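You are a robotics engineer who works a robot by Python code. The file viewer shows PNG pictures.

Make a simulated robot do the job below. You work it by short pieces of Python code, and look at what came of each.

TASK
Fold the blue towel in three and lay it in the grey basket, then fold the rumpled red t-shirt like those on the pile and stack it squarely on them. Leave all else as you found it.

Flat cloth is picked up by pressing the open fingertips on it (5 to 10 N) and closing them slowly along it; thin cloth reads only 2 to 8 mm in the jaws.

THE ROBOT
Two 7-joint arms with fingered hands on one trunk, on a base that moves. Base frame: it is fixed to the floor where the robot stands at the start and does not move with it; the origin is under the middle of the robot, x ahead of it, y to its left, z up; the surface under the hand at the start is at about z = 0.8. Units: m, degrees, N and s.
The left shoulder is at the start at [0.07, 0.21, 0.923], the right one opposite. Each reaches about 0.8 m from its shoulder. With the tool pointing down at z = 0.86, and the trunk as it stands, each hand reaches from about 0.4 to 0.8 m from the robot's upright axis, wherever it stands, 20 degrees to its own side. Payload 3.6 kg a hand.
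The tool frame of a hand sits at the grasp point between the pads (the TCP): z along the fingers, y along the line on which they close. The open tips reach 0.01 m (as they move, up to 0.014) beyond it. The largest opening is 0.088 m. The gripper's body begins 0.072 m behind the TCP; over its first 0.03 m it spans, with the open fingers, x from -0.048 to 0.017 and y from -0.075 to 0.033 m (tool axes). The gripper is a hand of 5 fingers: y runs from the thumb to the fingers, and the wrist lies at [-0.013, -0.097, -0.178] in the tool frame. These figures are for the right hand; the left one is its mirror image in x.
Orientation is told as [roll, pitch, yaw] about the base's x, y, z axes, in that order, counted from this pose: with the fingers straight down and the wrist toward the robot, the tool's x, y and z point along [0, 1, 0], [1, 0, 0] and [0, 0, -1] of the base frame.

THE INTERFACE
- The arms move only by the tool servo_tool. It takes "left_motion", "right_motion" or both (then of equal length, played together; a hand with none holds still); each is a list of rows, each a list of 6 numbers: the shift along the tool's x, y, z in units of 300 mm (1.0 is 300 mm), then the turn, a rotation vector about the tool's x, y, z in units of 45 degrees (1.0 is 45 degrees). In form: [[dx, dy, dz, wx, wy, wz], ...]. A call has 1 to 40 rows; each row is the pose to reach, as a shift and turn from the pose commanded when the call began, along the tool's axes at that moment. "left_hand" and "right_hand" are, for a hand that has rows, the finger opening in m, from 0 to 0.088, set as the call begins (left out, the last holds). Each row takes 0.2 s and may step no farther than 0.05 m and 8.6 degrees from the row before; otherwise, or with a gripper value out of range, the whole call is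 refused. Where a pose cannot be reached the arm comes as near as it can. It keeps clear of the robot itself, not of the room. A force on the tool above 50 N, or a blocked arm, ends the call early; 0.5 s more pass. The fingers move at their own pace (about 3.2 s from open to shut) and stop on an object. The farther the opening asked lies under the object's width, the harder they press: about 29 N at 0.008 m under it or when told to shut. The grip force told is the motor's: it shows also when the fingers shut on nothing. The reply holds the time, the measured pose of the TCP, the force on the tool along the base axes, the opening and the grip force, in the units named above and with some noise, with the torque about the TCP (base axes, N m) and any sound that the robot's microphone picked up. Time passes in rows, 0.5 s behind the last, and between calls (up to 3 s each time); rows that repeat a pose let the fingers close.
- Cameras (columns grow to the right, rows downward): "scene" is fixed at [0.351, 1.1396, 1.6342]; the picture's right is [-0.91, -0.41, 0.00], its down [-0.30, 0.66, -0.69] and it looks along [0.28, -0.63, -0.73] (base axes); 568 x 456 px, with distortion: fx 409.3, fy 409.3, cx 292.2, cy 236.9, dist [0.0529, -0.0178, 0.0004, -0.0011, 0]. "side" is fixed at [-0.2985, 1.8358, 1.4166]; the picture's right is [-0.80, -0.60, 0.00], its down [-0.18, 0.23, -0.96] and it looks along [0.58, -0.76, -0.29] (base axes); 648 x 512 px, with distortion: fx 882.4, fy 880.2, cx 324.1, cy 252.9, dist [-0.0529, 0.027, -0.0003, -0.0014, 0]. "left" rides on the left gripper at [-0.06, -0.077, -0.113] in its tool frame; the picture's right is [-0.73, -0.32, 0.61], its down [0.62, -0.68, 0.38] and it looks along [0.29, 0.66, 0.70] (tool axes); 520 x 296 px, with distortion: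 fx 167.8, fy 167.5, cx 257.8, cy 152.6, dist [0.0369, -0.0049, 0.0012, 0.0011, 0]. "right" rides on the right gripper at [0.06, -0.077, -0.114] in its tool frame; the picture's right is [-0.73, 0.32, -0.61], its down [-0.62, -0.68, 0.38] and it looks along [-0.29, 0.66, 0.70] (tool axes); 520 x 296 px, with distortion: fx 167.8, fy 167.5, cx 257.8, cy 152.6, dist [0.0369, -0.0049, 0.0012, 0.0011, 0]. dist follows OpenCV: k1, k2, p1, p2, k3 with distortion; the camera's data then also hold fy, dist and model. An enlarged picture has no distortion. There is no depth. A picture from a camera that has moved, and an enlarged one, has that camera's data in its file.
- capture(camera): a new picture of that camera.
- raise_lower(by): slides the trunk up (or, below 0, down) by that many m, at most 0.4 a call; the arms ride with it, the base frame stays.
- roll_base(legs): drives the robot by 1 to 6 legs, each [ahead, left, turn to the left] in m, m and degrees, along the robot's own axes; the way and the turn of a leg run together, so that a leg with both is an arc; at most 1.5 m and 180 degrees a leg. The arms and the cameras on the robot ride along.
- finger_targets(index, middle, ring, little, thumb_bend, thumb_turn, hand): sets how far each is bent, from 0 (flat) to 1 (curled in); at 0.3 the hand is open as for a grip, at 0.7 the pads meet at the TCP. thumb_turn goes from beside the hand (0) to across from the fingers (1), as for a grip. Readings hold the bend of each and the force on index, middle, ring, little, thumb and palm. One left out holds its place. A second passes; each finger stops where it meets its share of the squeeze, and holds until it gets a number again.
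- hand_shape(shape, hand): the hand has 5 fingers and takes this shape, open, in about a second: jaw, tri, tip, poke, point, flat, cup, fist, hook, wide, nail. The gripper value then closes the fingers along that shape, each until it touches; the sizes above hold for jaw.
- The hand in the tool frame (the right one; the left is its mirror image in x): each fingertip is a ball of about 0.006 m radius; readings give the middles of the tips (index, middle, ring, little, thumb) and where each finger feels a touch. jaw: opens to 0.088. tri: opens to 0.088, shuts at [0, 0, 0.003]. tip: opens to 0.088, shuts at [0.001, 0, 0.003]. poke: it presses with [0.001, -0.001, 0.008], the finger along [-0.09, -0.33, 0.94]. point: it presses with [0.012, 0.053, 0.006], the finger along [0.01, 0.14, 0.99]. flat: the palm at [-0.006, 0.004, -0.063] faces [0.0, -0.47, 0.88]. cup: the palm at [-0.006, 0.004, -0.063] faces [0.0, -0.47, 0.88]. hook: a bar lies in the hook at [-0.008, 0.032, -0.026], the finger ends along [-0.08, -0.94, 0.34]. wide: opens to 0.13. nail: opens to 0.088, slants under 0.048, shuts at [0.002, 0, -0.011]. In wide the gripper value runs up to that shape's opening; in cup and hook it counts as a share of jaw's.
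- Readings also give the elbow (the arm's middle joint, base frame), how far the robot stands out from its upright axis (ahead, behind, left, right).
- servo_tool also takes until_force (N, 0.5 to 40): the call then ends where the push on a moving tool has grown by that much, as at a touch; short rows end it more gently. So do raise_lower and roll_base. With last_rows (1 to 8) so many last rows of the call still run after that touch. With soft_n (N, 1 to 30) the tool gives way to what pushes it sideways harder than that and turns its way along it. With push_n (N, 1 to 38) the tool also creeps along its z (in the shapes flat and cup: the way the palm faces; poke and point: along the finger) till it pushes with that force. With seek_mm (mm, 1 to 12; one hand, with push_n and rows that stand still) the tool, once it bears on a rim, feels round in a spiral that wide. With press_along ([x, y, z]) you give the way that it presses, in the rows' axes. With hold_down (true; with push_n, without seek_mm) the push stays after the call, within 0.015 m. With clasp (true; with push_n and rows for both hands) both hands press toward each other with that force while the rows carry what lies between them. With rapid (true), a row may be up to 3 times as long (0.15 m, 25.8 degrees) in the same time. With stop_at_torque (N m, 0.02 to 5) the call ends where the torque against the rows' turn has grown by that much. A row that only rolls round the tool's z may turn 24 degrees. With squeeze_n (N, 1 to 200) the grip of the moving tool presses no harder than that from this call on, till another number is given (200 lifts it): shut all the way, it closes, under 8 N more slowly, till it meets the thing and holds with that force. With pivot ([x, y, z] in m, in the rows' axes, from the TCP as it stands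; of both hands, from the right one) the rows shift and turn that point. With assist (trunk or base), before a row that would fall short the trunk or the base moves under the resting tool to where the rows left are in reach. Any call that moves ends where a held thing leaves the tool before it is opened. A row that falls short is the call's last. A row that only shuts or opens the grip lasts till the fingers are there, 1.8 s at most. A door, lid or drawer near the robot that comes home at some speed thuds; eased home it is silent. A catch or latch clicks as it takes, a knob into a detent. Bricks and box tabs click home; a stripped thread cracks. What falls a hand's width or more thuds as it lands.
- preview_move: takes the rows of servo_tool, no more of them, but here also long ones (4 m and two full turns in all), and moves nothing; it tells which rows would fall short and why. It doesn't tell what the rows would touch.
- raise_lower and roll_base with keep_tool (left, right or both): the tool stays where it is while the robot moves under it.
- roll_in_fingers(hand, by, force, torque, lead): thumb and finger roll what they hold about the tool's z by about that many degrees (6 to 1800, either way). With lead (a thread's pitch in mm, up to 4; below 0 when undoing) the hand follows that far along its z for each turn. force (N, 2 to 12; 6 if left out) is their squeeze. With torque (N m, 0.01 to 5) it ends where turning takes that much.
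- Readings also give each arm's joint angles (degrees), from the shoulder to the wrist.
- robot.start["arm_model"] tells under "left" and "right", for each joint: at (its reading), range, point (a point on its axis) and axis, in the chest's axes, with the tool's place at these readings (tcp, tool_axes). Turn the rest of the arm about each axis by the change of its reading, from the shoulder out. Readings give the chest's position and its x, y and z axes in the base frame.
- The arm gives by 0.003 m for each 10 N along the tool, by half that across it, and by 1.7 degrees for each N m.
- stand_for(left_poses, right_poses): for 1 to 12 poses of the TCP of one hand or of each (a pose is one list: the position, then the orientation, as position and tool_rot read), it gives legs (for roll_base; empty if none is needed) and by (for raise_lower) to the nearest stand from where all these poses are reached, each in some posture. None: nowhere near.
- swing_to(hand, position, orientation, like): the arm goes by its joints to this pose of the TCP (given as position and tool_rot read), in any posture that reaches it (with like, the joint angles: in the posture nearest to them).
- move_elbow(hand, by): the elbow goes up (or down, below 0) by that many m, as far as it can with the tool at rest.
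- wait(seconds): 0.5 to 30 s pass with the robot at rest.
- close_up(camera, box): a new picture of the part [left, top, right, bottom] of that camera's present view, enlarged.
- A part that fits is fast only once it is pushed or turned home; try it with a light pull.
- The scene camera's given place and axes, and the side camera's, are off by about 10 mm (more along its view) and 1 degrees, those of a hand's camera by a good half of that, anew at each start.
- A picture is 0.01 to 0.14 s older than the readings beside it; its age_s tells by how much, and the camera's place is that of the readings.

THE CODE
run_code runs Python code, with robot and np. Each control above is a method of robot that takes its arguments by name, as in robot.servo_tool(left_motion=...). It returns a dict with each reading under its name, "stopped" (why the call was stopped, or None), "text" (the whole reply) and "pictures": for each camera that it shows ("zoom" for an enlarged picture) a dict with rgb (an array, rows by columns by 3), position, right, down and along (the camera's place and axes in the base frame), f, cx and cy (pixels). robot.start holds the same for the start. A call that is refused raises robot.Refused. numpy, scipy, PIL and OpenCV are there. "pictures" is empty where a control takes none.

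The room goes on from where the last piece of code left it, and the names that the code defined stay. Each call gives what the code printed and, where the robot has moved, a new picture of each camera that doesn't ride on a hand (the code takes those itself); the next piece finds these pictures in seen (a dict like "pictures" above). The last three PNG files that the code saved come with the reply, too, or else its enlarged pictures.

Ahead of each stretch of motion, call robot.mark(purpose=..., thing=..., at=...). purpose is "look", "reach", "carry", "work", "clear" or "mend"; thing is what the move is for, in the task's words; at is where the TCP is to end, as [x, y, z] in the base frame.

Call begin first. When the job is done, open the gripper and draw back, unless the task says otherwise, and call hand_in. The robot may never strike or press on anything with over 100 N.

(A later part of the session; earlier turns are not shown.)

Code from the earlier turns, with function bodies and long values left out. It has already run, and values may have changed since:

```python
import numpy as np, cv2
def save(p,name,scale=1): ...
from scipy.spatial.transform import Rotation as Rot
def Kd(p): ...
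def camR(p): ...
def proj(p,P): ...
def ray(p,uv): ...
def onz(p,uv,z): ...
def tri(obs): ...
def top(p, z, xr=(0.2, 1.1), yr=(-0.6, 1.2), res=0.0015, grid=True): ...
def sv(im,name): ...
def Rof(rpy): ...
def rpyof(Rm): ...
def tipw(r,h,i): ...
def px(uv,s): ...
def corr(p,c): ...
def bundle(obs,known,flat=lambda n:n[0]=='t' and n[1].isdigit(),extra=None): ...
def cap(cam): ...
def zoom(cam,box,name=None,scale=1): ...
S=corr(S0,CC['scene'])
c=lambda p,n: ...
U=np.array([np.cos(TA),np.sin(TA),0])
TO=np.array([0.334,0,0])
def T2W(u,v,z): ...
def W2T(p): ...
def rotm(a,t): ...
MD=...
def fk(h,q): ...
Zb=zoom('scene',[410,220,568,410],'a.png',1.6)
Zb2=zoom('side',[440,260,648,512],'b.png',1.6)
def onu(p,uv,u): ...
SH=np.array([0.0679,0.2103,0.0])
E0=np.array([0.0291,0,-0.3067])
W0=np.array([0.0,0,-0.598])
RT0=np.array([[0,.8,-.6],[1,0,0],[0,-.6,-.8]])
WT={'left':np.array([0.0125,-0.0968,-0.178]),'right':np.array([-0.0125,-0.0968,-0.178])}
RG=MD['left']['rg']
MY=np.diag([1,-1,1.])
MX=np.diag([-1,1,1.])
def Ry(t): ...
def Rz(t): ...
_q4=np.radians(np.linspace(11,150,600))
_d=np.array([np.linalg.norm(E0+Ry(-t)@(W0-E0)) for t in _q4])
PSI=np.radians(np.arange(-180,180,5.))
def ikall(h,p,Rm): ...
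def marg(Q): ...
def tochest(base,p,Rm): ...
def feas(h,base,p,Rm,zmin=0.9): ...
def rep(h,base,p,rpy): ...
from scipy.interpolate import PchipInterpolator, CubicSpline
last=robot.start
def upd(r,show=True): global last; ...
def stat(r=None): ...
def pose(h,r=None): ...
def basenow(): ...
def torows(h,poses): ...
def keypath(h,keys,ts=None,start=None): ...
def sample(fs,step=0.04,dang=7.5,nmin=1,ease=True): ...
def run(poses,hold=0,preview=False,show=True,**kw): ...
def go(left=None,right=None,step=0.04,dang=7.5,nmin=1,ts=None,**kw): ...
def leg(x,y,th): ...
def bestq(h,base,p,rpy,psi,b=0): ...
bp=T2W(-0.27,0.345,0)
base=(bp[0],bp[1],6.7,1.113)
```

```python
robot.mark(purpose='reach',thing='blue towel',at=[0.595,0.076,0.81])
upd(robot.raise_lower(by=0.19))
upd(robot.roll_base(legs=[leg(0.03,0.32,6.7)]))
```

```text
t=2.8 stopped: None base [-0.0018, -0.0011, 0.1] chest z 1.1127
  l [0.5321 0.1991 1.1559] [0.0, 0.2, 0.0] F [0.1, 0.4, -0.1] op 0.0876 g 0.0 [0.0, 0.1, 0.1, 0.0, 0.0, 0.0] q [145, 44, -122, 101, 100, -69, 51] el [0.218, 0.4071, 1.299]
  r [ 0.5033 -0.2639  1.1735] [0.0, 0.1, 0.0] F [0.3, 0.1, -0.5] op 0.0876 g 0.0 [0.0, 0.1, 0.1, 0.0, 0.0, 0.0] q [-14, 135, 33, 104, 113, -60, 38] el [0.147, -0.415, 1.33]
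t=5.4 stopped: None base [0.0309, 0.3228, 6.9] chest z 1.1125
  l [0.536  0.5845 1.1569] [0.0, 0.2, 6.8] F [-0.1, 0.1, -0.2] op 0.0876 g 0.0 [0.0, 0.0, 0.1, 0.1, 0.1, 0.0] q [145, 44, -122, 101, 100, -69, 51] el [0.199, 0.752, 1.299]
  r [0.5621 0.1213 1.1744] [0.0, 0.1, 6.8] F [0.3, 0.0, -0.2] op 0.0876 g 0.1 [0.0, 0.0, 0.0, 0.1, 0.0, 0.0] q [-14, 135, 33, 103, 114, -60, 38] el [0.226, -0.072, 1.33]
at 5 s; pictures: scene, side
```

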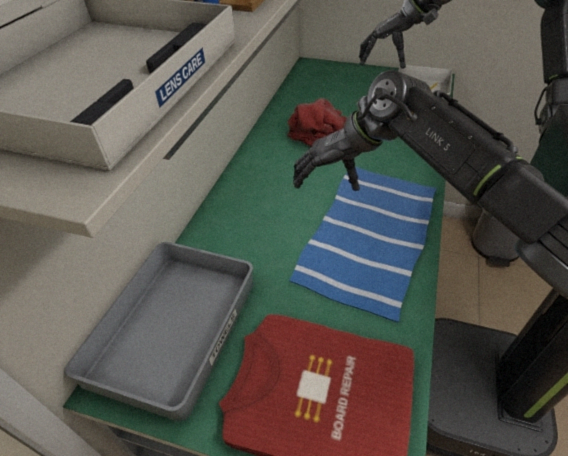

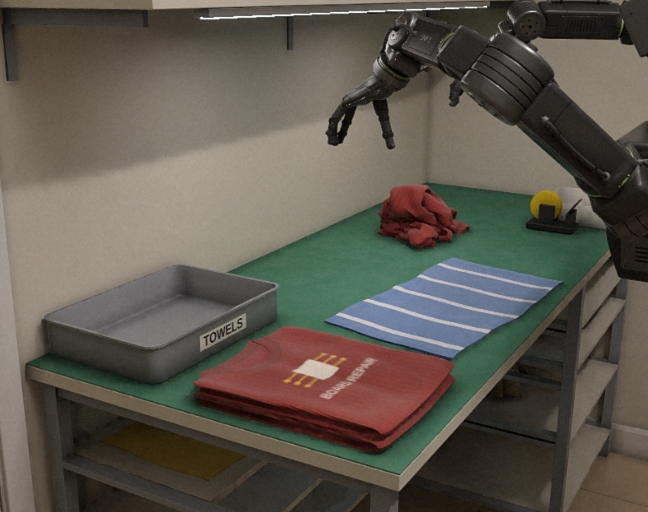

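```python
base=basenow()
q1,el,m=bestq('right',base,[0.598,0.075,0.92],[0,0,70],85);print(q1,m)
q0=np.array(last['right_joint angles'])
def c2w(base,p): return Rz(np.radians(base[2]))@p+np.array([base[0],base[1],base[3]])
for s in np.linspace(0,1,9):
    p,Rm,pts,_=fk('right',q0+(q1-q0)*s); print(c2w(base,p),c2w(base,pts[3]),c2w(base,pts[5]),rpyof(Rz(np.radians(base[2]))@Rm))
L1=cap('left');R1=cap('right');save(L1,'a.png',2);save(R1,'b.png',2)
```

```text
[ 78.1261  66.6305 -76.5862  87.8109 111.637  -65.8307 -47.8018] 15.169334931723654
[0.5617 0.1213 1.1766] [ 0.2283 -0.0716  1.3301] [0.4665 0.0969 1.3541] [ 0.0237 -0.1666  6.9364]
[0.5566 0.0224 1.1779] [ 0.19   -0.1121  1.3028] [0.4556 0.0006 1.3525] [ 0.8615 -1.7325  3.7001]
[ 0.5434 -0.052   1.1521] [ 0.164  -0.1445  1.2627] [ 0.4427 -0.0809  1.3258] [ 3.2387 -1.7623  3.5177]
[ 0.5341 -0.0942  1.1058] [ 0.154  -0.1671  1.2153] [ 0.4382 -0.1382  1.2791] [ 6.2947 -1.1842  6.9655]
[ 0.5351 -0.1023  1.0507] [ 0.1611 -0.1791  1.1675] [ 0.4483 -0.166   1.2227] [ 9.0845 -0.9377 14.1589]
[ 0.5465 -0.0799  0.9989] [ 0.1842 -0.1803  1.1262] [ 0.4733 -0.1632  1.1688] [10.5317 -1.4879 24.7537]
[ 0.564  -0.0354  0.9586] [ 0.2195 -0.1714  1.0971] [ 0.5081 -0.1329  1.1275] [ 9.6223 -2.4379 38.1414]
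[0.5823 0.0201 0.9331] [ 0.2618 -0.1536  1.0842] [ 0.545  -0.0823  1.1042] [ 5.8832 -2.4932 53.5703]
[0.5981 0.0748 0.9213] [ 0.3049 -0.1286  1.0893] [ 0.5766 -0.0202  1.0992] [-0.1272  0.0801 69.9998]
at 5 s; pictures: a.png, b.png
```

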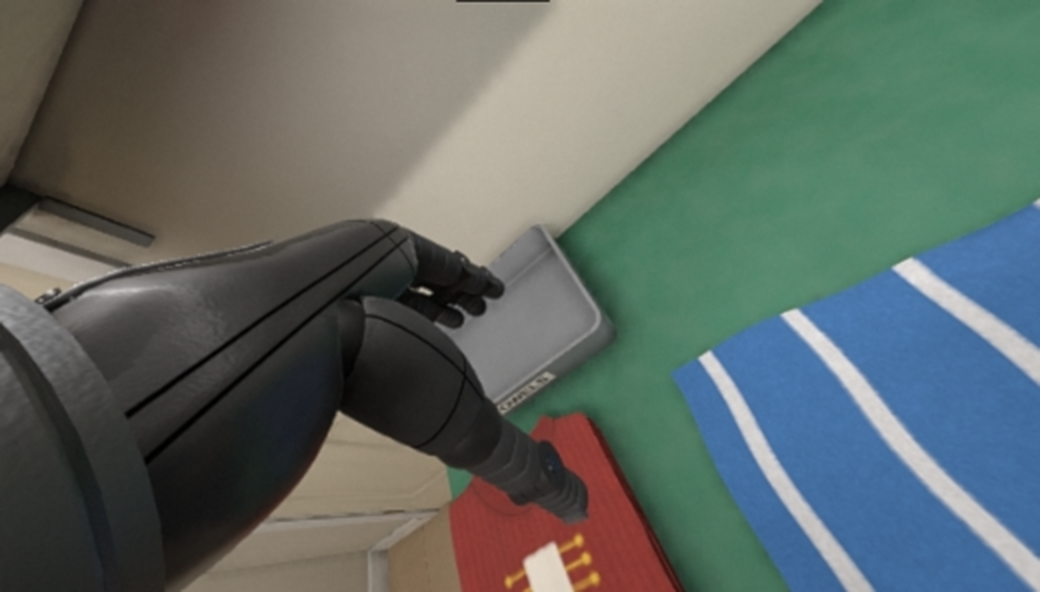

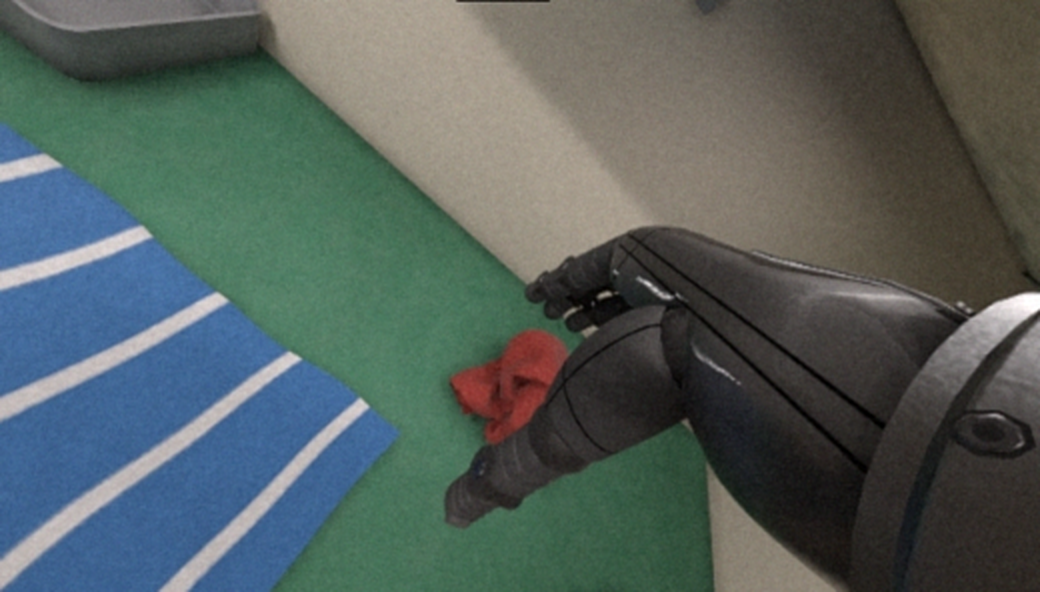

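```python
go(left=[([0.44,0.28,0.96],[0,0,-55]),([0.382,0.086,0.85],[0,0,-89])],right=[([0.59,0.08,0.96],[0,0,60]),([0.598,0.077,0.85],[0,0,90])],preview=True)
```

```text
17 rows: right hand would fall short: row 17 (row 17: joint 1, 5 at its end (1 is at the shoulder); short by 0.004 m and 1.0 degrees; another posture of the arm reaches the last pose; with assist the robot looks for a place from which the rows are in reach)
left fingertips at the last pose, as now bent (base frame): [[0.377, 0.036, 0.849], [0.391, 0.035, 0.848], [0.405, 0.036, 0.851], [0.418, 0.038, 0.867], [0.38, 0.135, 0.85]]
right fingertips at the last pose, as now bent (base frame): [[0.592, 0.125, 0.849], [0.606, 0.126, 0.848], [0.62, 0.126, 0.851], [0.633, 0.124, 0.867], [0.597, 0.026, 0.85]]
at 5 s; pictures: scene, side
```

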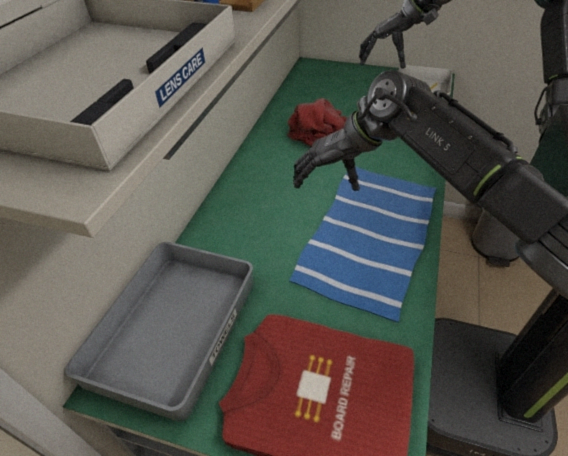

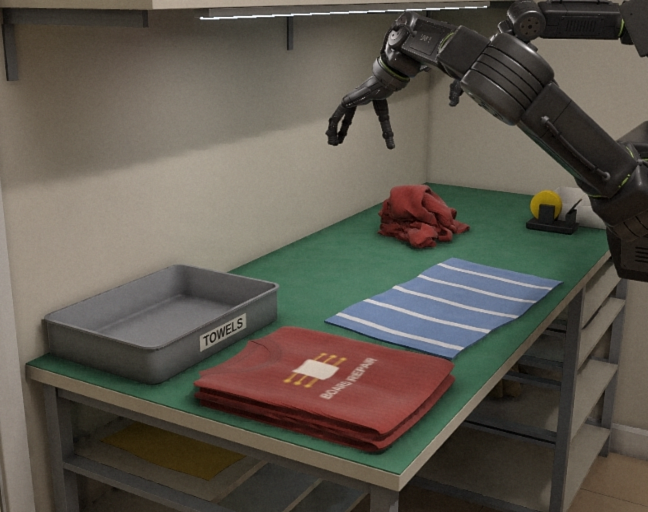

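```python
tgt=[0.596,0.06,0.93]
best=None
for yaw in(60,75,85):
  for psi in(70,75,80,85,90):
    q1,el,m=bestq('right',base,tgt,[0,0,yaw],psi)
    P=np.array([c2w(base,fk('right',q0+(q1-q0)*s)[0]) for s in np.linspace(0,1,21)])
    a=P[-1]-P[0];a/=np.linalg.norm(a);dv=np.linalg.norm(np.cross(P-P[0],a),axis=1).max()
    print(yaw,psi,round(m),round(dv,3))
    if m>6 and(best is None or dv<best[0]):best=(dv,yaw,q1)
print(best)
try:
    upd(robot.swing_to(hand='right',position=tgt,orientation=[0,0,best[1]],like=[float(x) for x in best[2]]))
except robot.Refused as e: print(e)
```

```text
60 70 8 0.185
60 75 11 0.189
60 80 15 0.193
60 85 18 0.198
60 90 22 0.203
75 70 1 0.2
75 75 4 0.202
75 80 7 0.205
75 85 11 0.207
75 90 14 0.21
85 70 -5 0.21
85 75 -2 0.211
85 80 1 0.212
85 85 4 0.214
85 90 7 0.215
(np.float64(0.1852271511102359), 60, array([ 54.0881,  65.0473, -42.5956,  92.1229,  96.1979, -73.3462, -34.3529]))
t=8.5 stopped: None base [0.0309, 0.3228, 6.9] chest z 1.1128
  l [0.5359 0.583  1.1574] [0.0, 0.2, 6.8] F [0.0, 0.3, -0.6] op 0.0876 g 0.2 [0.0, 0.1, 0.0, 0.1, 0.0, 0.0] q [145, 44, -122, 101, 100, -69, 51] el [0.199, 0.752, 1.299]
  r [0.5959 0.0593 0.9302] [0.1, 0.2, 60.0] F [0.5, 0.0, 0.0] op 0.0879 g 0.0 [0.0, 0.0, 0.0, 0.1, 0.1, 0.0] q [55, 65, -44, 92, 97, -73, -34] el [0.289, -0.13, 1.047]
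at 8 s; pictures: scene, side
```

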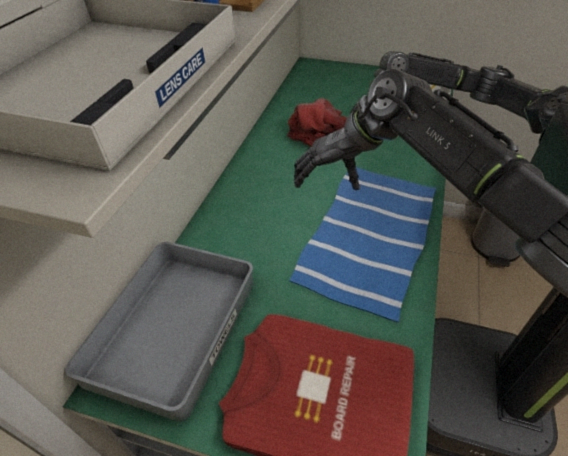

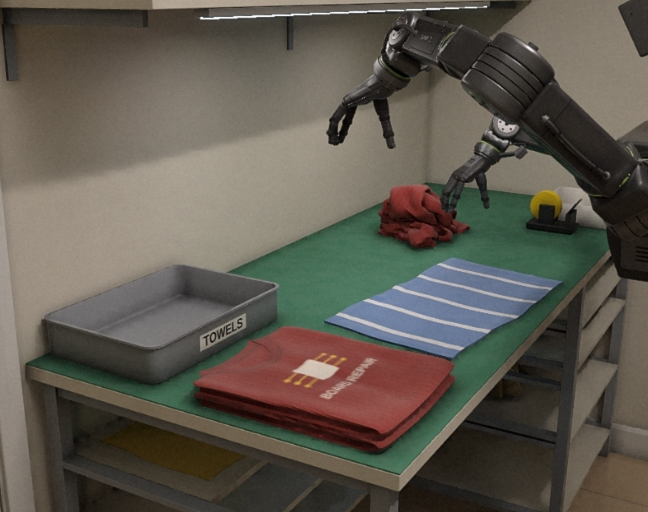

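```python
kw=dict(left=[([0.43,0.25,0.95],[0,0,-60]),([0.378,0.085,0.835],[0,0,-89])],right=[([0.594,0.07,0.88],[0,0,78]),([0.592,0.077,0.835],[0,0,91])],ts=[0.65,1])
r=go(preview=True,**kw)
if 'fall short' not in r['text']:
    go(left_hand=0.045,right_hand=0.045,**kw)
    print(last['left_fingertips'],last['right_fingertips'])
    L1=cap('left');R1=cap('right')
    sv(np.vstack([cv2.resize(x['rgb'],None,fx=2,fy=2,interpolation=cv2.INTER_CUBIC) for x in(L1,R1)]),'a.png')
    sv(np.hstack([top(x,0.805,xr=(0.3,0.7),yr=(-0.05,0.25),res=0.0006) for x in(L1,R1)]),'b.png')
```

```text
17 rows: every row is in reach
left fingertips at the last pose, as now bent (base frame): [[0.373, 0.037, 0.833], [0.387, 0.036, 0.832], [0.401, 0.036, 0.835], [0.414, 0.038, 0.851], [0.376, 0.136, 0.834]]
right fingertips at the last pose, as now bent (base frame): [[0.587, 0.127, 0.833], [0.601, 0.128, 0.832], [0.614, 0.128, 0.835], [0.627, 0.127, 0.851], [0.593, 0.028, 0.834]]
t=13.3 stopped: None base [0.0309, 0.3228, 6.9] chest z 1.1126
  l [0.3773 0.0856 0.8347] [0.1, -0.1, -88.9] F [0.0, 0.6, 0.5] op 0.0441 g 0.1 [0.0, 0.0, 0.1, 0.1, 0.0, 0.0] q [80, -14, -100, 85, 77, -45, 6] el [0.372, 0.474, 1.059]
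  r [0.5921 0.0774 0.8349] [0.0, -0.3, 90.8] F [-0.1, 0.5, -0.4] op 0.0444 g 0.0 [0.0, 0.1, 0.0, 0.0, 0.1, 0.0] q [64, 58, -68, 76, 113, -74, -75] el [0.324, -0.102, 1.041]
  >> left joints allow a turn about the tool's z of: [40.0, -60.0] | right joints allow a turn about the tool's z of: [120.0, -10.0]
[[-0.005, 0.0278, 0.0032], [0.0088, 0.0275, 0.003], [0.0231, 0.0294, -0.0002], [0.0349, 0.0316, -0.0097], [-0.0004, -0.0287, 0.0016]] [[0.0053, 0.0284, 0.0044], [-0.0084, 0.0277, 0.0036], [-0.0231, 0.0294, 0.0003], [-0.0352, 0.0308, -0.0105], [0.0003, -0.0292, 0.0022]]
at 13 s; pictures: scene, side, a.png, b.png
```

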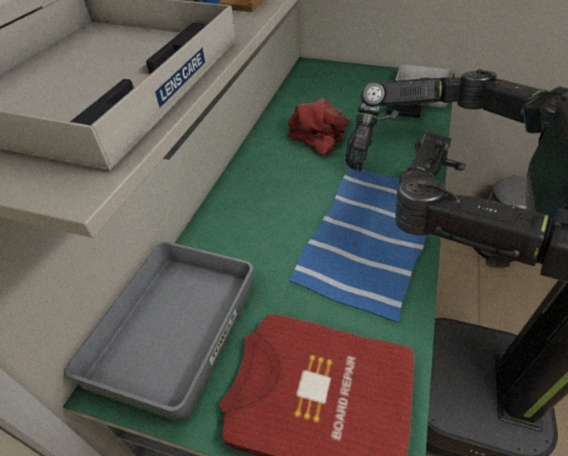

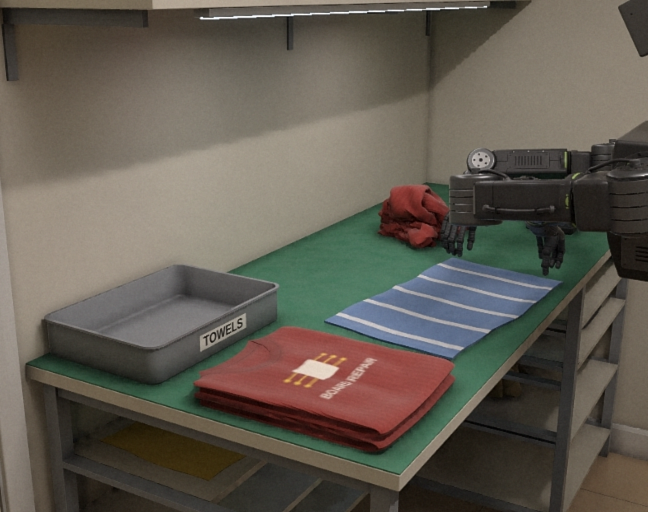

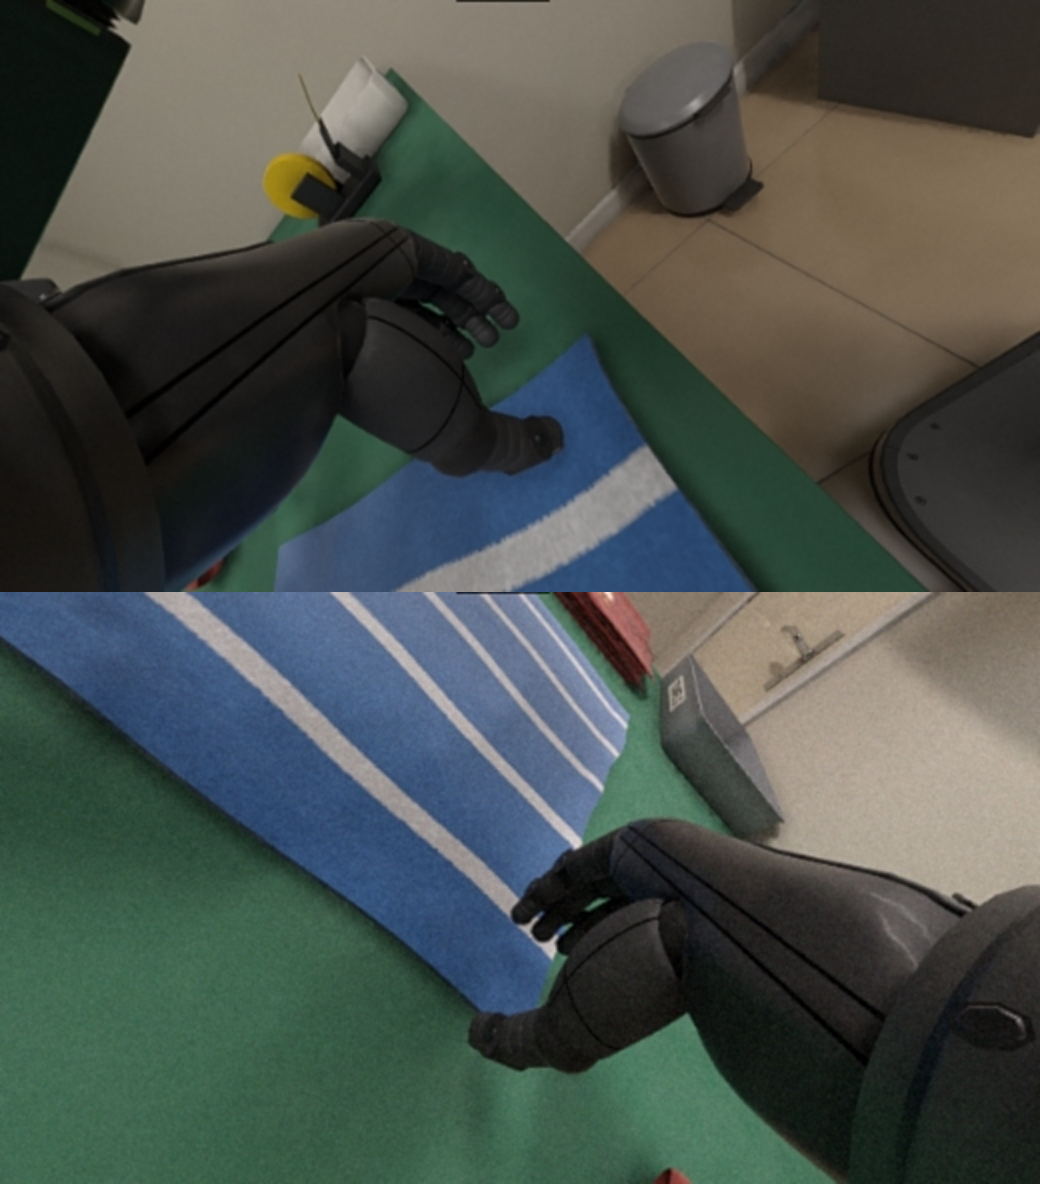

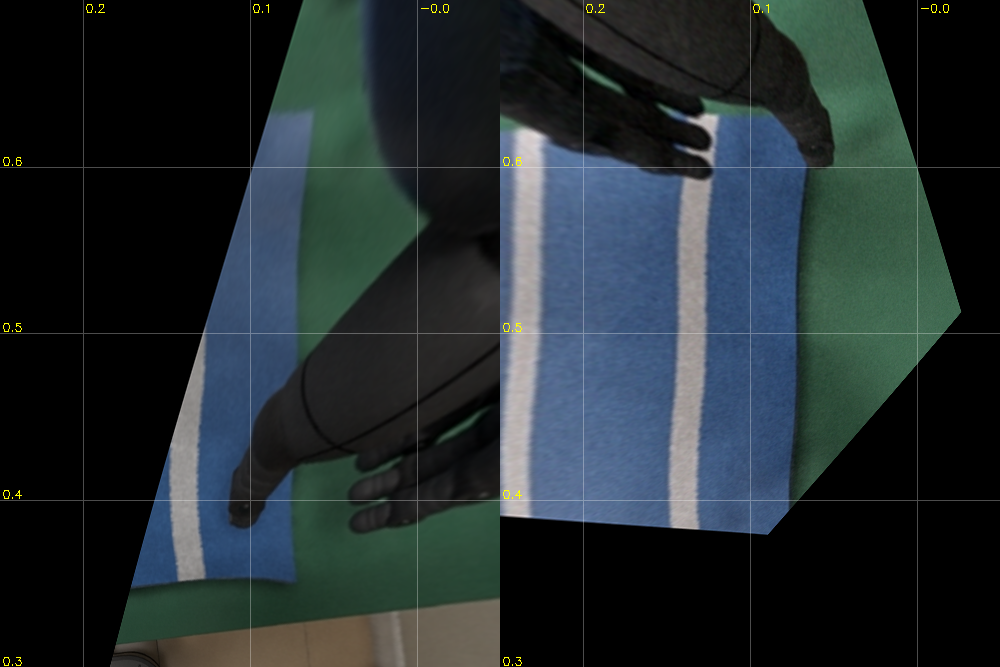

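```python
go(left=[([0.378,0.088,0.815],[0,2,-89])],right=[([0.592,0.080,0.815],[0,-6,91])],nmin=3,show=False)
def still(hands,n,**kw):
    return upd(robot.servo_tool(**{h+'_motion':[[0]*6]*n for h in hands},**kw))
still(['left','right'],5,push_n=6)
def handpics(name='a.png'):
    global L1,R1
    L1=cap('left');R1=cap('right')
    sv(np.vstack([cv2.resize(x['rgb'],None,fx=2,fy=2,interpolation=cv2.INTER_CUBIC) for x in(L1,R1)]),name)
def tipzoom(name='a.png'):
    a=zoom('left',[200,110,360,250]);b=zoom('right',[160,110,320,250])
    sv(np.vstack([cv2.resize(x['rgb'],None,fx=1.7,fy=1.7,interpolation=cv2.INTER_CUBIC) for x in(a,b)]),name)
tipzoom()
print(last['left_fingertips'],last['right_fingertips'])
```

```text
t=16.1 stopped: None base [0.0309, 0.3228, 6.9] chest z 1.1128
  l [0.3776 0.0886 0.8105] [0.0, 1.9, -88.9] F [0.2, 0.0, 8.5] op 0.0447 g 0.1 [4.2, 1.4, 0.0, 0.0, 0.0, 0.1] q [74, -14, -98, 82, 74, -49, 3] el [0.364, 0.47, 1.029]
  r [0.5917 0.0809 0.8131] [-0.3, -5.6, 91.0] F [0.3, 0.0, 6.4] op 0.0453 g 0.0 [0.0, 0.1, 0.0, 0.1, 6.4, 0.0] q [60, 57, -66, 72, 118, -72, -82] el [0.322, -0.098, 1.027]
  >> left_mean force: [0.49, 0.09, 3.92] | left_touch: [[-0.0082, 0.0299, 0.0101], [0.0071, 0.0279, 0.01], -, -, -] | right_mean force: [0.31, 0.01, 4.46] | right_touch: [-, -, -, -, [0.003, -0.033, 0.01]] | left joints allow a turn about the tool's z of: [30.0, -60.0] | right joints allow a turn about the tool's z of: [210.0, -10.0]
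[[-0.0053, 0.0289, 0.0029], [0.0088, 0.0275, 0.003], [0.0231, 0.0294, -0.0002], [0.0349, 0.0316, -0.0097], [-0.0004, -0.0287, 0.0016]] [[0.0053, 0.0284, 0.0044], [-0.0084, 0.0277, 0.0036], [-0.0231, 0.0294, 0.0003], [-0.0352, 0.0308, -0.0105], [-0.0022, -0.0296, 0.0033]]
at 16 s; pictures: scene, side, a.png
```

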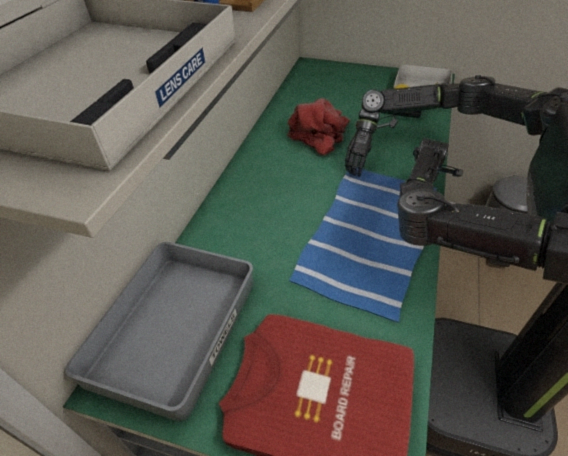

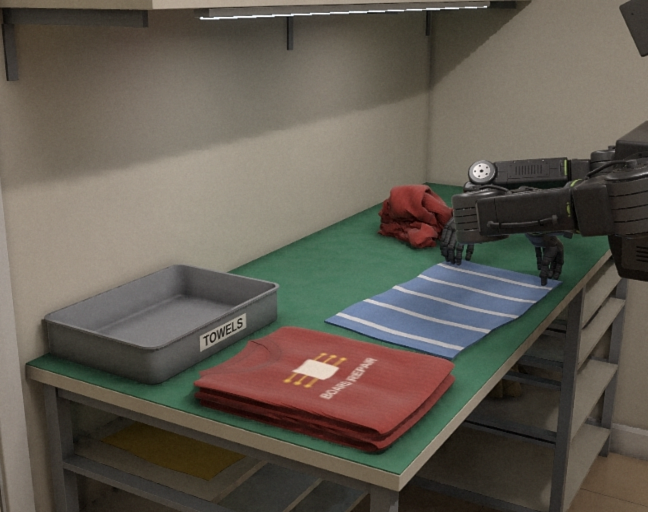

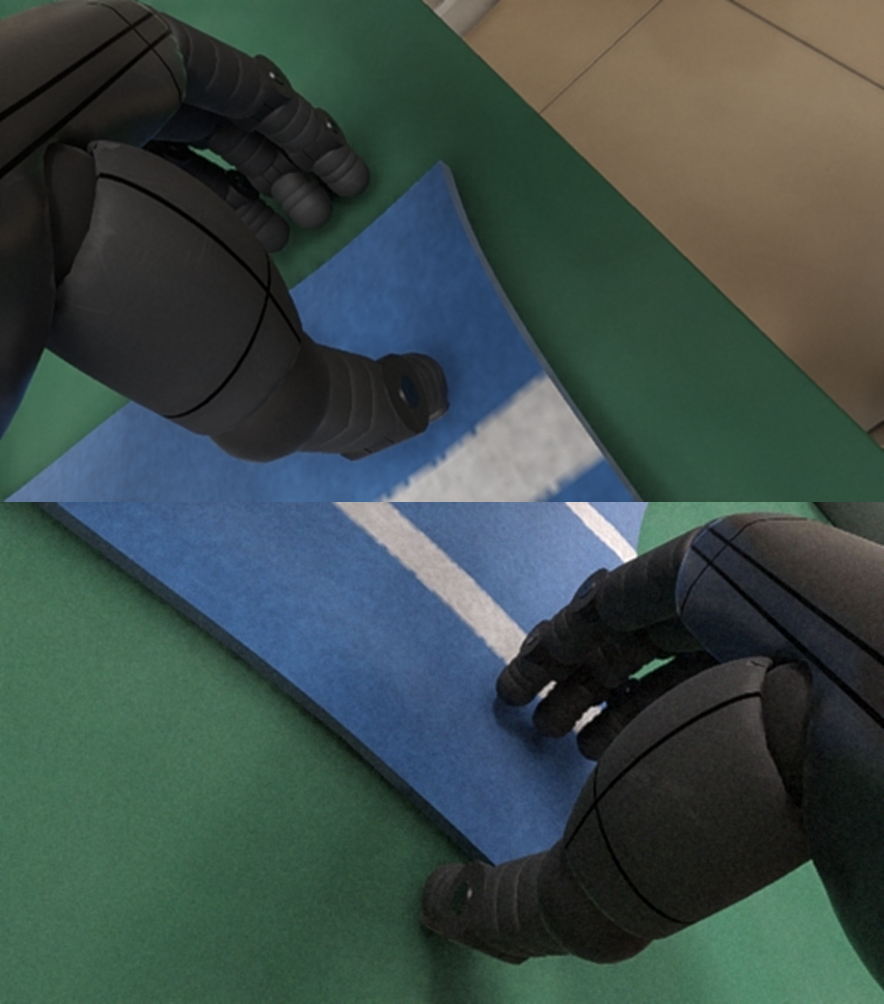

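```python
def shiftrows(h,d,n,hold=0):
    p,Rm=pose(h); ps=[(p+np.array(d)*(i+1)/n,Rm) for i in range(n)]
    return ps+[ps[-1]]*hold
run({'left':shiftrows('left',[0,0.008,0],8,3),'right':shiftrows('right',[0,0.008,0],8,3)},left_hand=0.0,right_hand=0.0,push_n=6)
tipzoom()
print(last['left_fingertips'],last['right_fingertips'])
zoom('side',[420,220,580,320],'b.png',1.6);
```

```text
t=18.9 stopped: None base [0.0309, 0.3227, 6.9] chest z 1.1128
  l [0.3776 0.0964 0.8104] [0.1, 2.3, -89.0] F [1.5, 1.7, 4.7] op 0.0 g 28.7 [0.1, 0.0, 0.0, 0.1, 0.0, 0.1] q [74, -13, -98, 84, 73, -49, 3] el [0.366, 0.477, 1.0301]
  r [0.5923 0.0885 0.8129] [-0.3, -6.0, 91.0] F [-0.2, -0.1, 7.8] op 0.0 g 29.1 [0.0, 0.0, 0.0, 0.0, 0.1, 0.0] q [59, 56, -66, 72, 118, -72, -81] el [0.324, -0.097, 1.025]
  >> left_mean force: [0.62, 1.88, 4.81] | right_mean force: [-0.59, 1.04, 6.21] | left joints allow a turn about the tool's z of: [40.0, -60.0] | right joints allow a turn about the tool's z of: [210.0, -20.0]
[[-0.0052, -0.0016, 0.0016], [0.009, -0.0008, 0.0032], [0.0235, -0.0007, 0.0008], [0.0362, -0.0004, -0.0101], [0.0005, -0.0113, 0.0024]] [[0.0042, -0.0085, -0.001], [-0.0097, 0.0006, 0.0042], [-0.0231, -0.0017, 0.0011], [-0.0349, 0.0, -0.0095], [-0.0013, -0.0102, -0.0001]]
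at 19 s; pictures: scene, side, a.png, b.png
```

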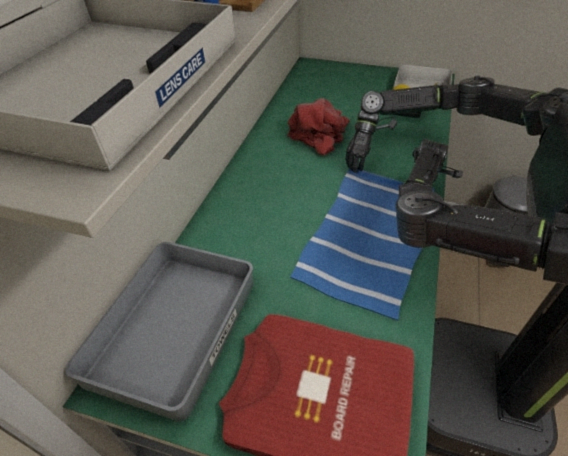

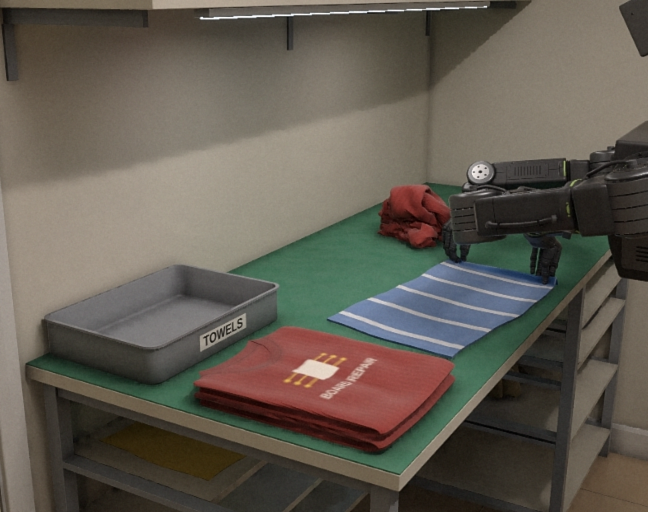

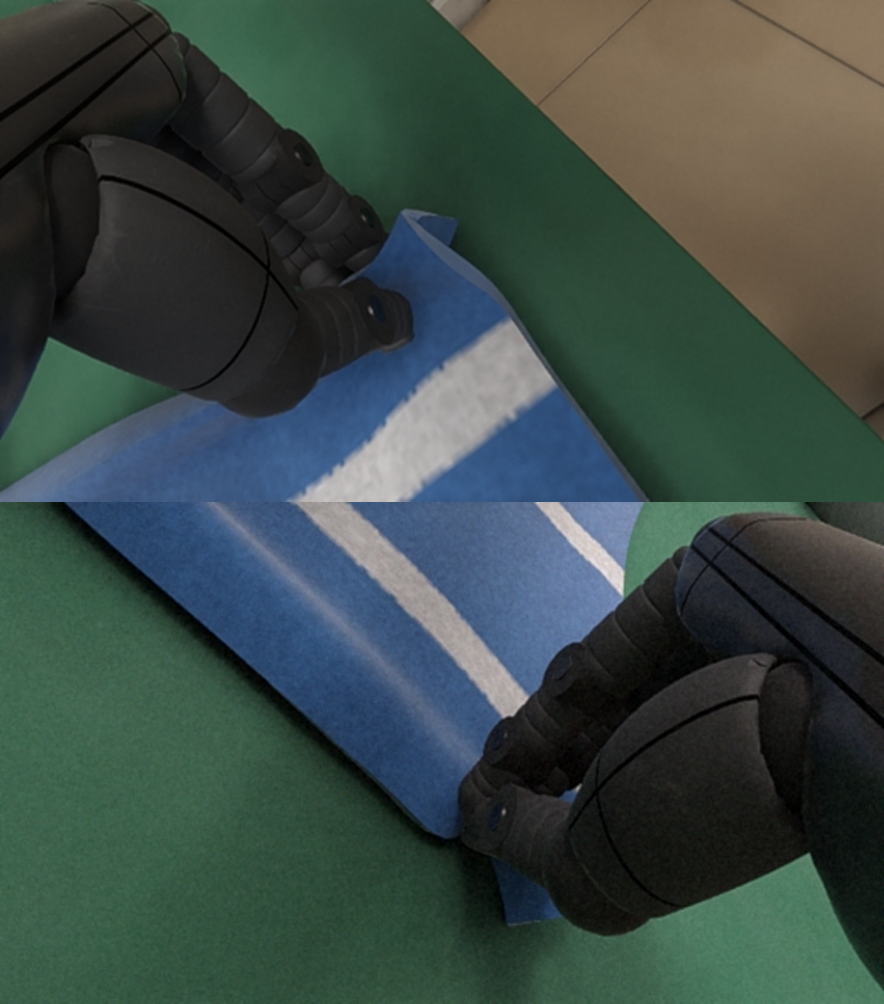

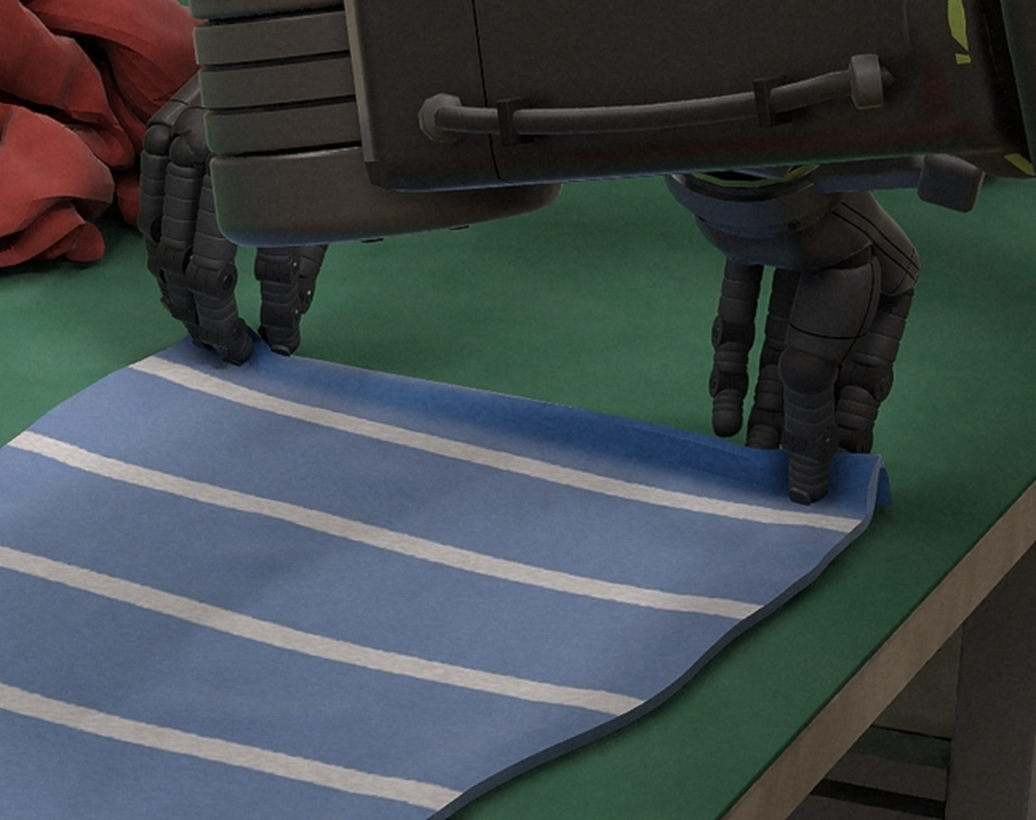

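```python
robot.mark(purpose='work',thing='blue towel',at=[0.59,0.38,0.82])
def arc(y0,y1,z0,z1,H,a):  # a in 0..1
    t=np.pi*a
    return y0+(y1-y0)*(1-np.cos(t))/2*0.75+(y1-y0)*a*0.25, z0+(z1-z0)*a+H*np.sin(t)
def arckeys(x0,x1,y0,y1,z0,z1,H,A,rp0,rp1):
    return [([x0+(x1-x0)*a,*arc(y0,y1,z0,z1,H,a)],np.array(rp0)+(np.array(rp1)-np.array(rp0))*a) for a in A]
A=[0.1,0.2,0.3]
go(left=arckeys(0.378,0.374,0.096,0.375,0.811,0.826,0.105,A,[0,2,-89],[0,0,-89]),right=arckeys(0.592,0.589,0.088,0.367,0.813,0.826,0.105,A,[0,-6,91],[0,-6,91]),step=0.022)
tipzoom()
zoom('side',[320,180,600,380],'b.png',1.6);
sv(top(cap('scene'),0.804,xr=(0.25,0.75),yr=(0,0.7),res=0.0008),'c.png')
```

```text
t=20.9 stopped: None base [0.0309, 0.3228, 6.9] chest z 1.1125
  l [0.3776 0.1604 0.8987] [-0.1, 1.5, -89.0] F [0.4, 0.5, -0.2] op 0.0 g 28.8 [0.0, 0.0, 0.0, 0.1, 0.0, 0.1] q [81, 0, -88, 102, 78, -58, 7] el [0.38, 0.547, 1.067]
  r [0.5905 0.1521 0.8985] [-0.2, -5.9, 91.0] F [-0.4, -0.2, -0.1] op 0.0 g 28.4 [0.0, 0.0, 0.1, 0.1, 0.0, 0.1] q [68, 55, -65, 83, 114, -73, -63] el [0.339, -0.09, 1.049]
  >> left joints allow a turn about the tool's z of: [70.0, -80.0] | right joints allow a turn about the tool's z of: [190.0, -20.0]
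at 21 s; pictures: scene, side, a.png, b.png, c.png
```

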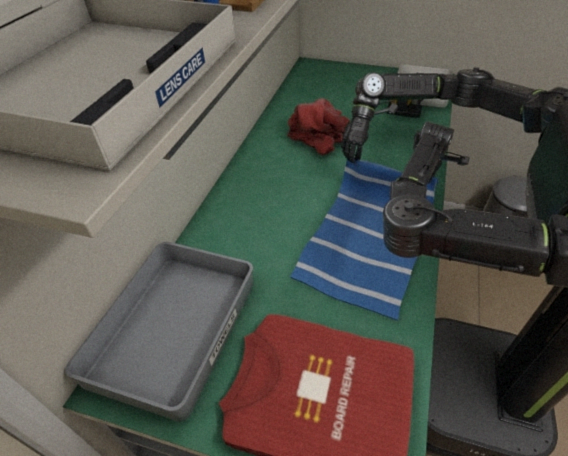

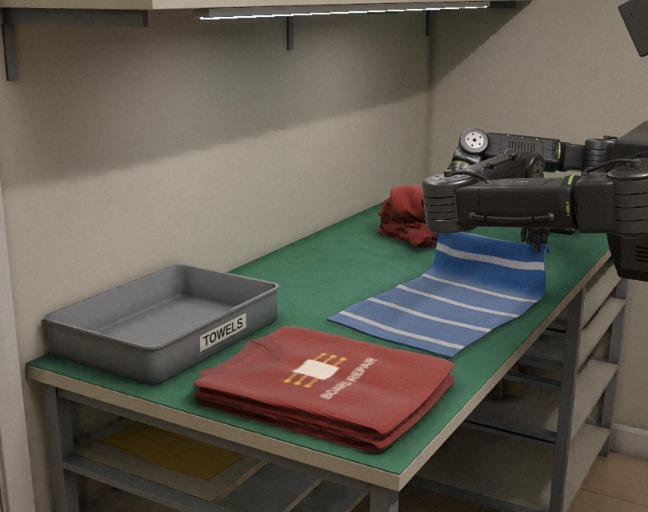

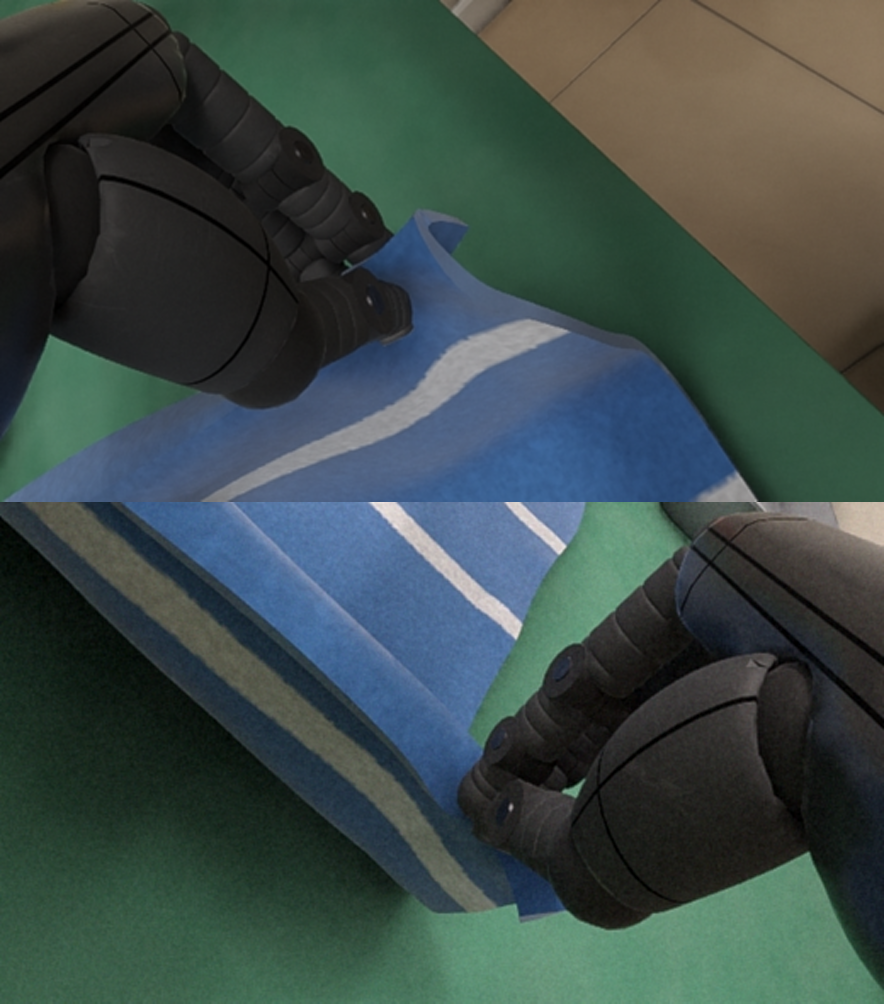

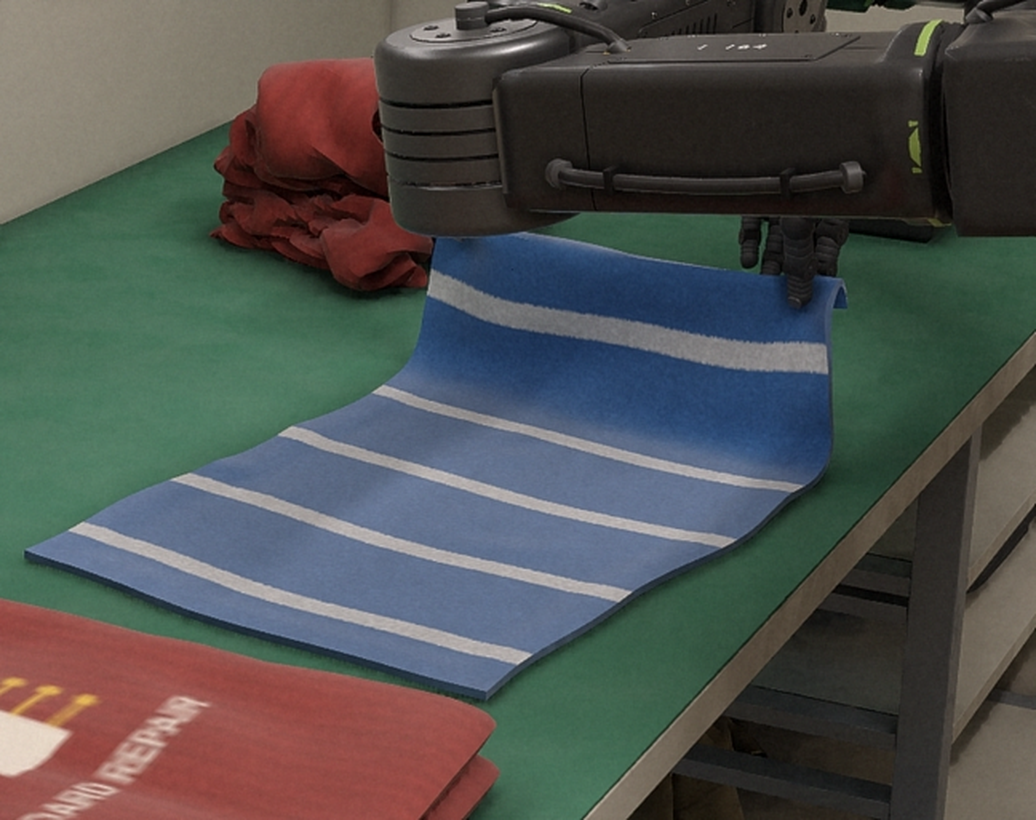

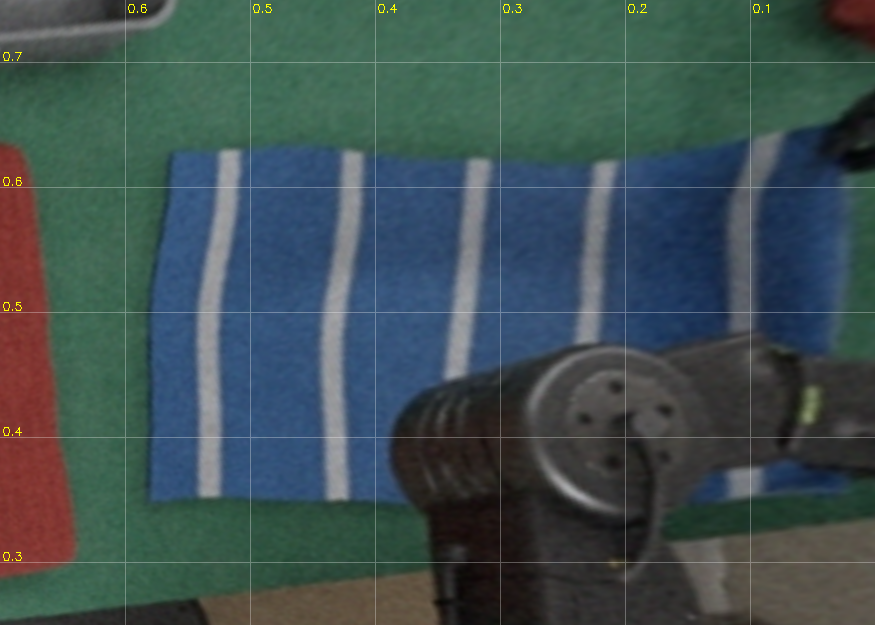

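```python
A=[0.4,0.5,0.6,0.7,0.8,0.9,1.0]
kw=dict(left=arckeys(0.378,0.376,0.096,0.364,0.811,0.824,0.105,A,[0,5,-89],[0,-15,-90]),right=arckeys(0.592,0.588,0.088,0.356,0.813,0.824,0.105,A,[0,-8,91],[0,0,90]),step=0.022)
r=go(preview=True,**kw)
if 'fall short' not in r['text']:
    go(**kw)
    handpics()
    zoom('side',[320,200,600,380],'b.png',1.6);
    sv(top(cap('scene'),0.808,xr=(0.25,0.75),yr=(0,0.7),res=0.0008),'c.png')
```

```text
13 rows: every row is in reach
left fingertips at the last pose, as now bent (base frame): [[0.371, 0.364, 0.82], [0.386, 0.364, 0.818], [0.399, 0.364, 0.821], [0.412, 0.366, 0.832], [0.376, 0.374, 0.817]]
right fingertips at the last pose, as now bent (base frame): [[0.583, 0.349, 0.825], [0.597, 0.359, 0.819], [0.61, 0.355, 0.823], [0.622, 0.357, 0.834], [0.589, 0.349, 0.824]]
t=25.0 stopped: None base [0.0309, 0.3228, 6.9] chest z 1.1135
  l [0.3765 0.3641 0.8229] [-0.2, -15.1, -90.1] F [-0.5, 1.2, 1.2] op 0.0 g 29.0 [0.0, 0.1, 0.0, 0.0, 0.0, 0.0] q [61, 46, -85, 121, 92, -40, -36] el [0.256, 0.7631, 1.001]
  r [0.587  0.3563 0.8242] [0.4, -0.2, 90.5] F [-0.1, 0.1, 1.0] op 0.0 g 29.0 [0.0, 0.0, 0.0, 0.0, 0.0, 0.0] q [70, 28, -79, 77, 98, -59, -43] el [0.407, 0.038, 1.023]
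  >> left joints allow a turn about the tool's z of: [180.0, -80.0] | right joints allow a turn about the tool's z of: [160.0, -40.0]
at 25 s; pictures: scene, side, a.png, b.png, c.png
```

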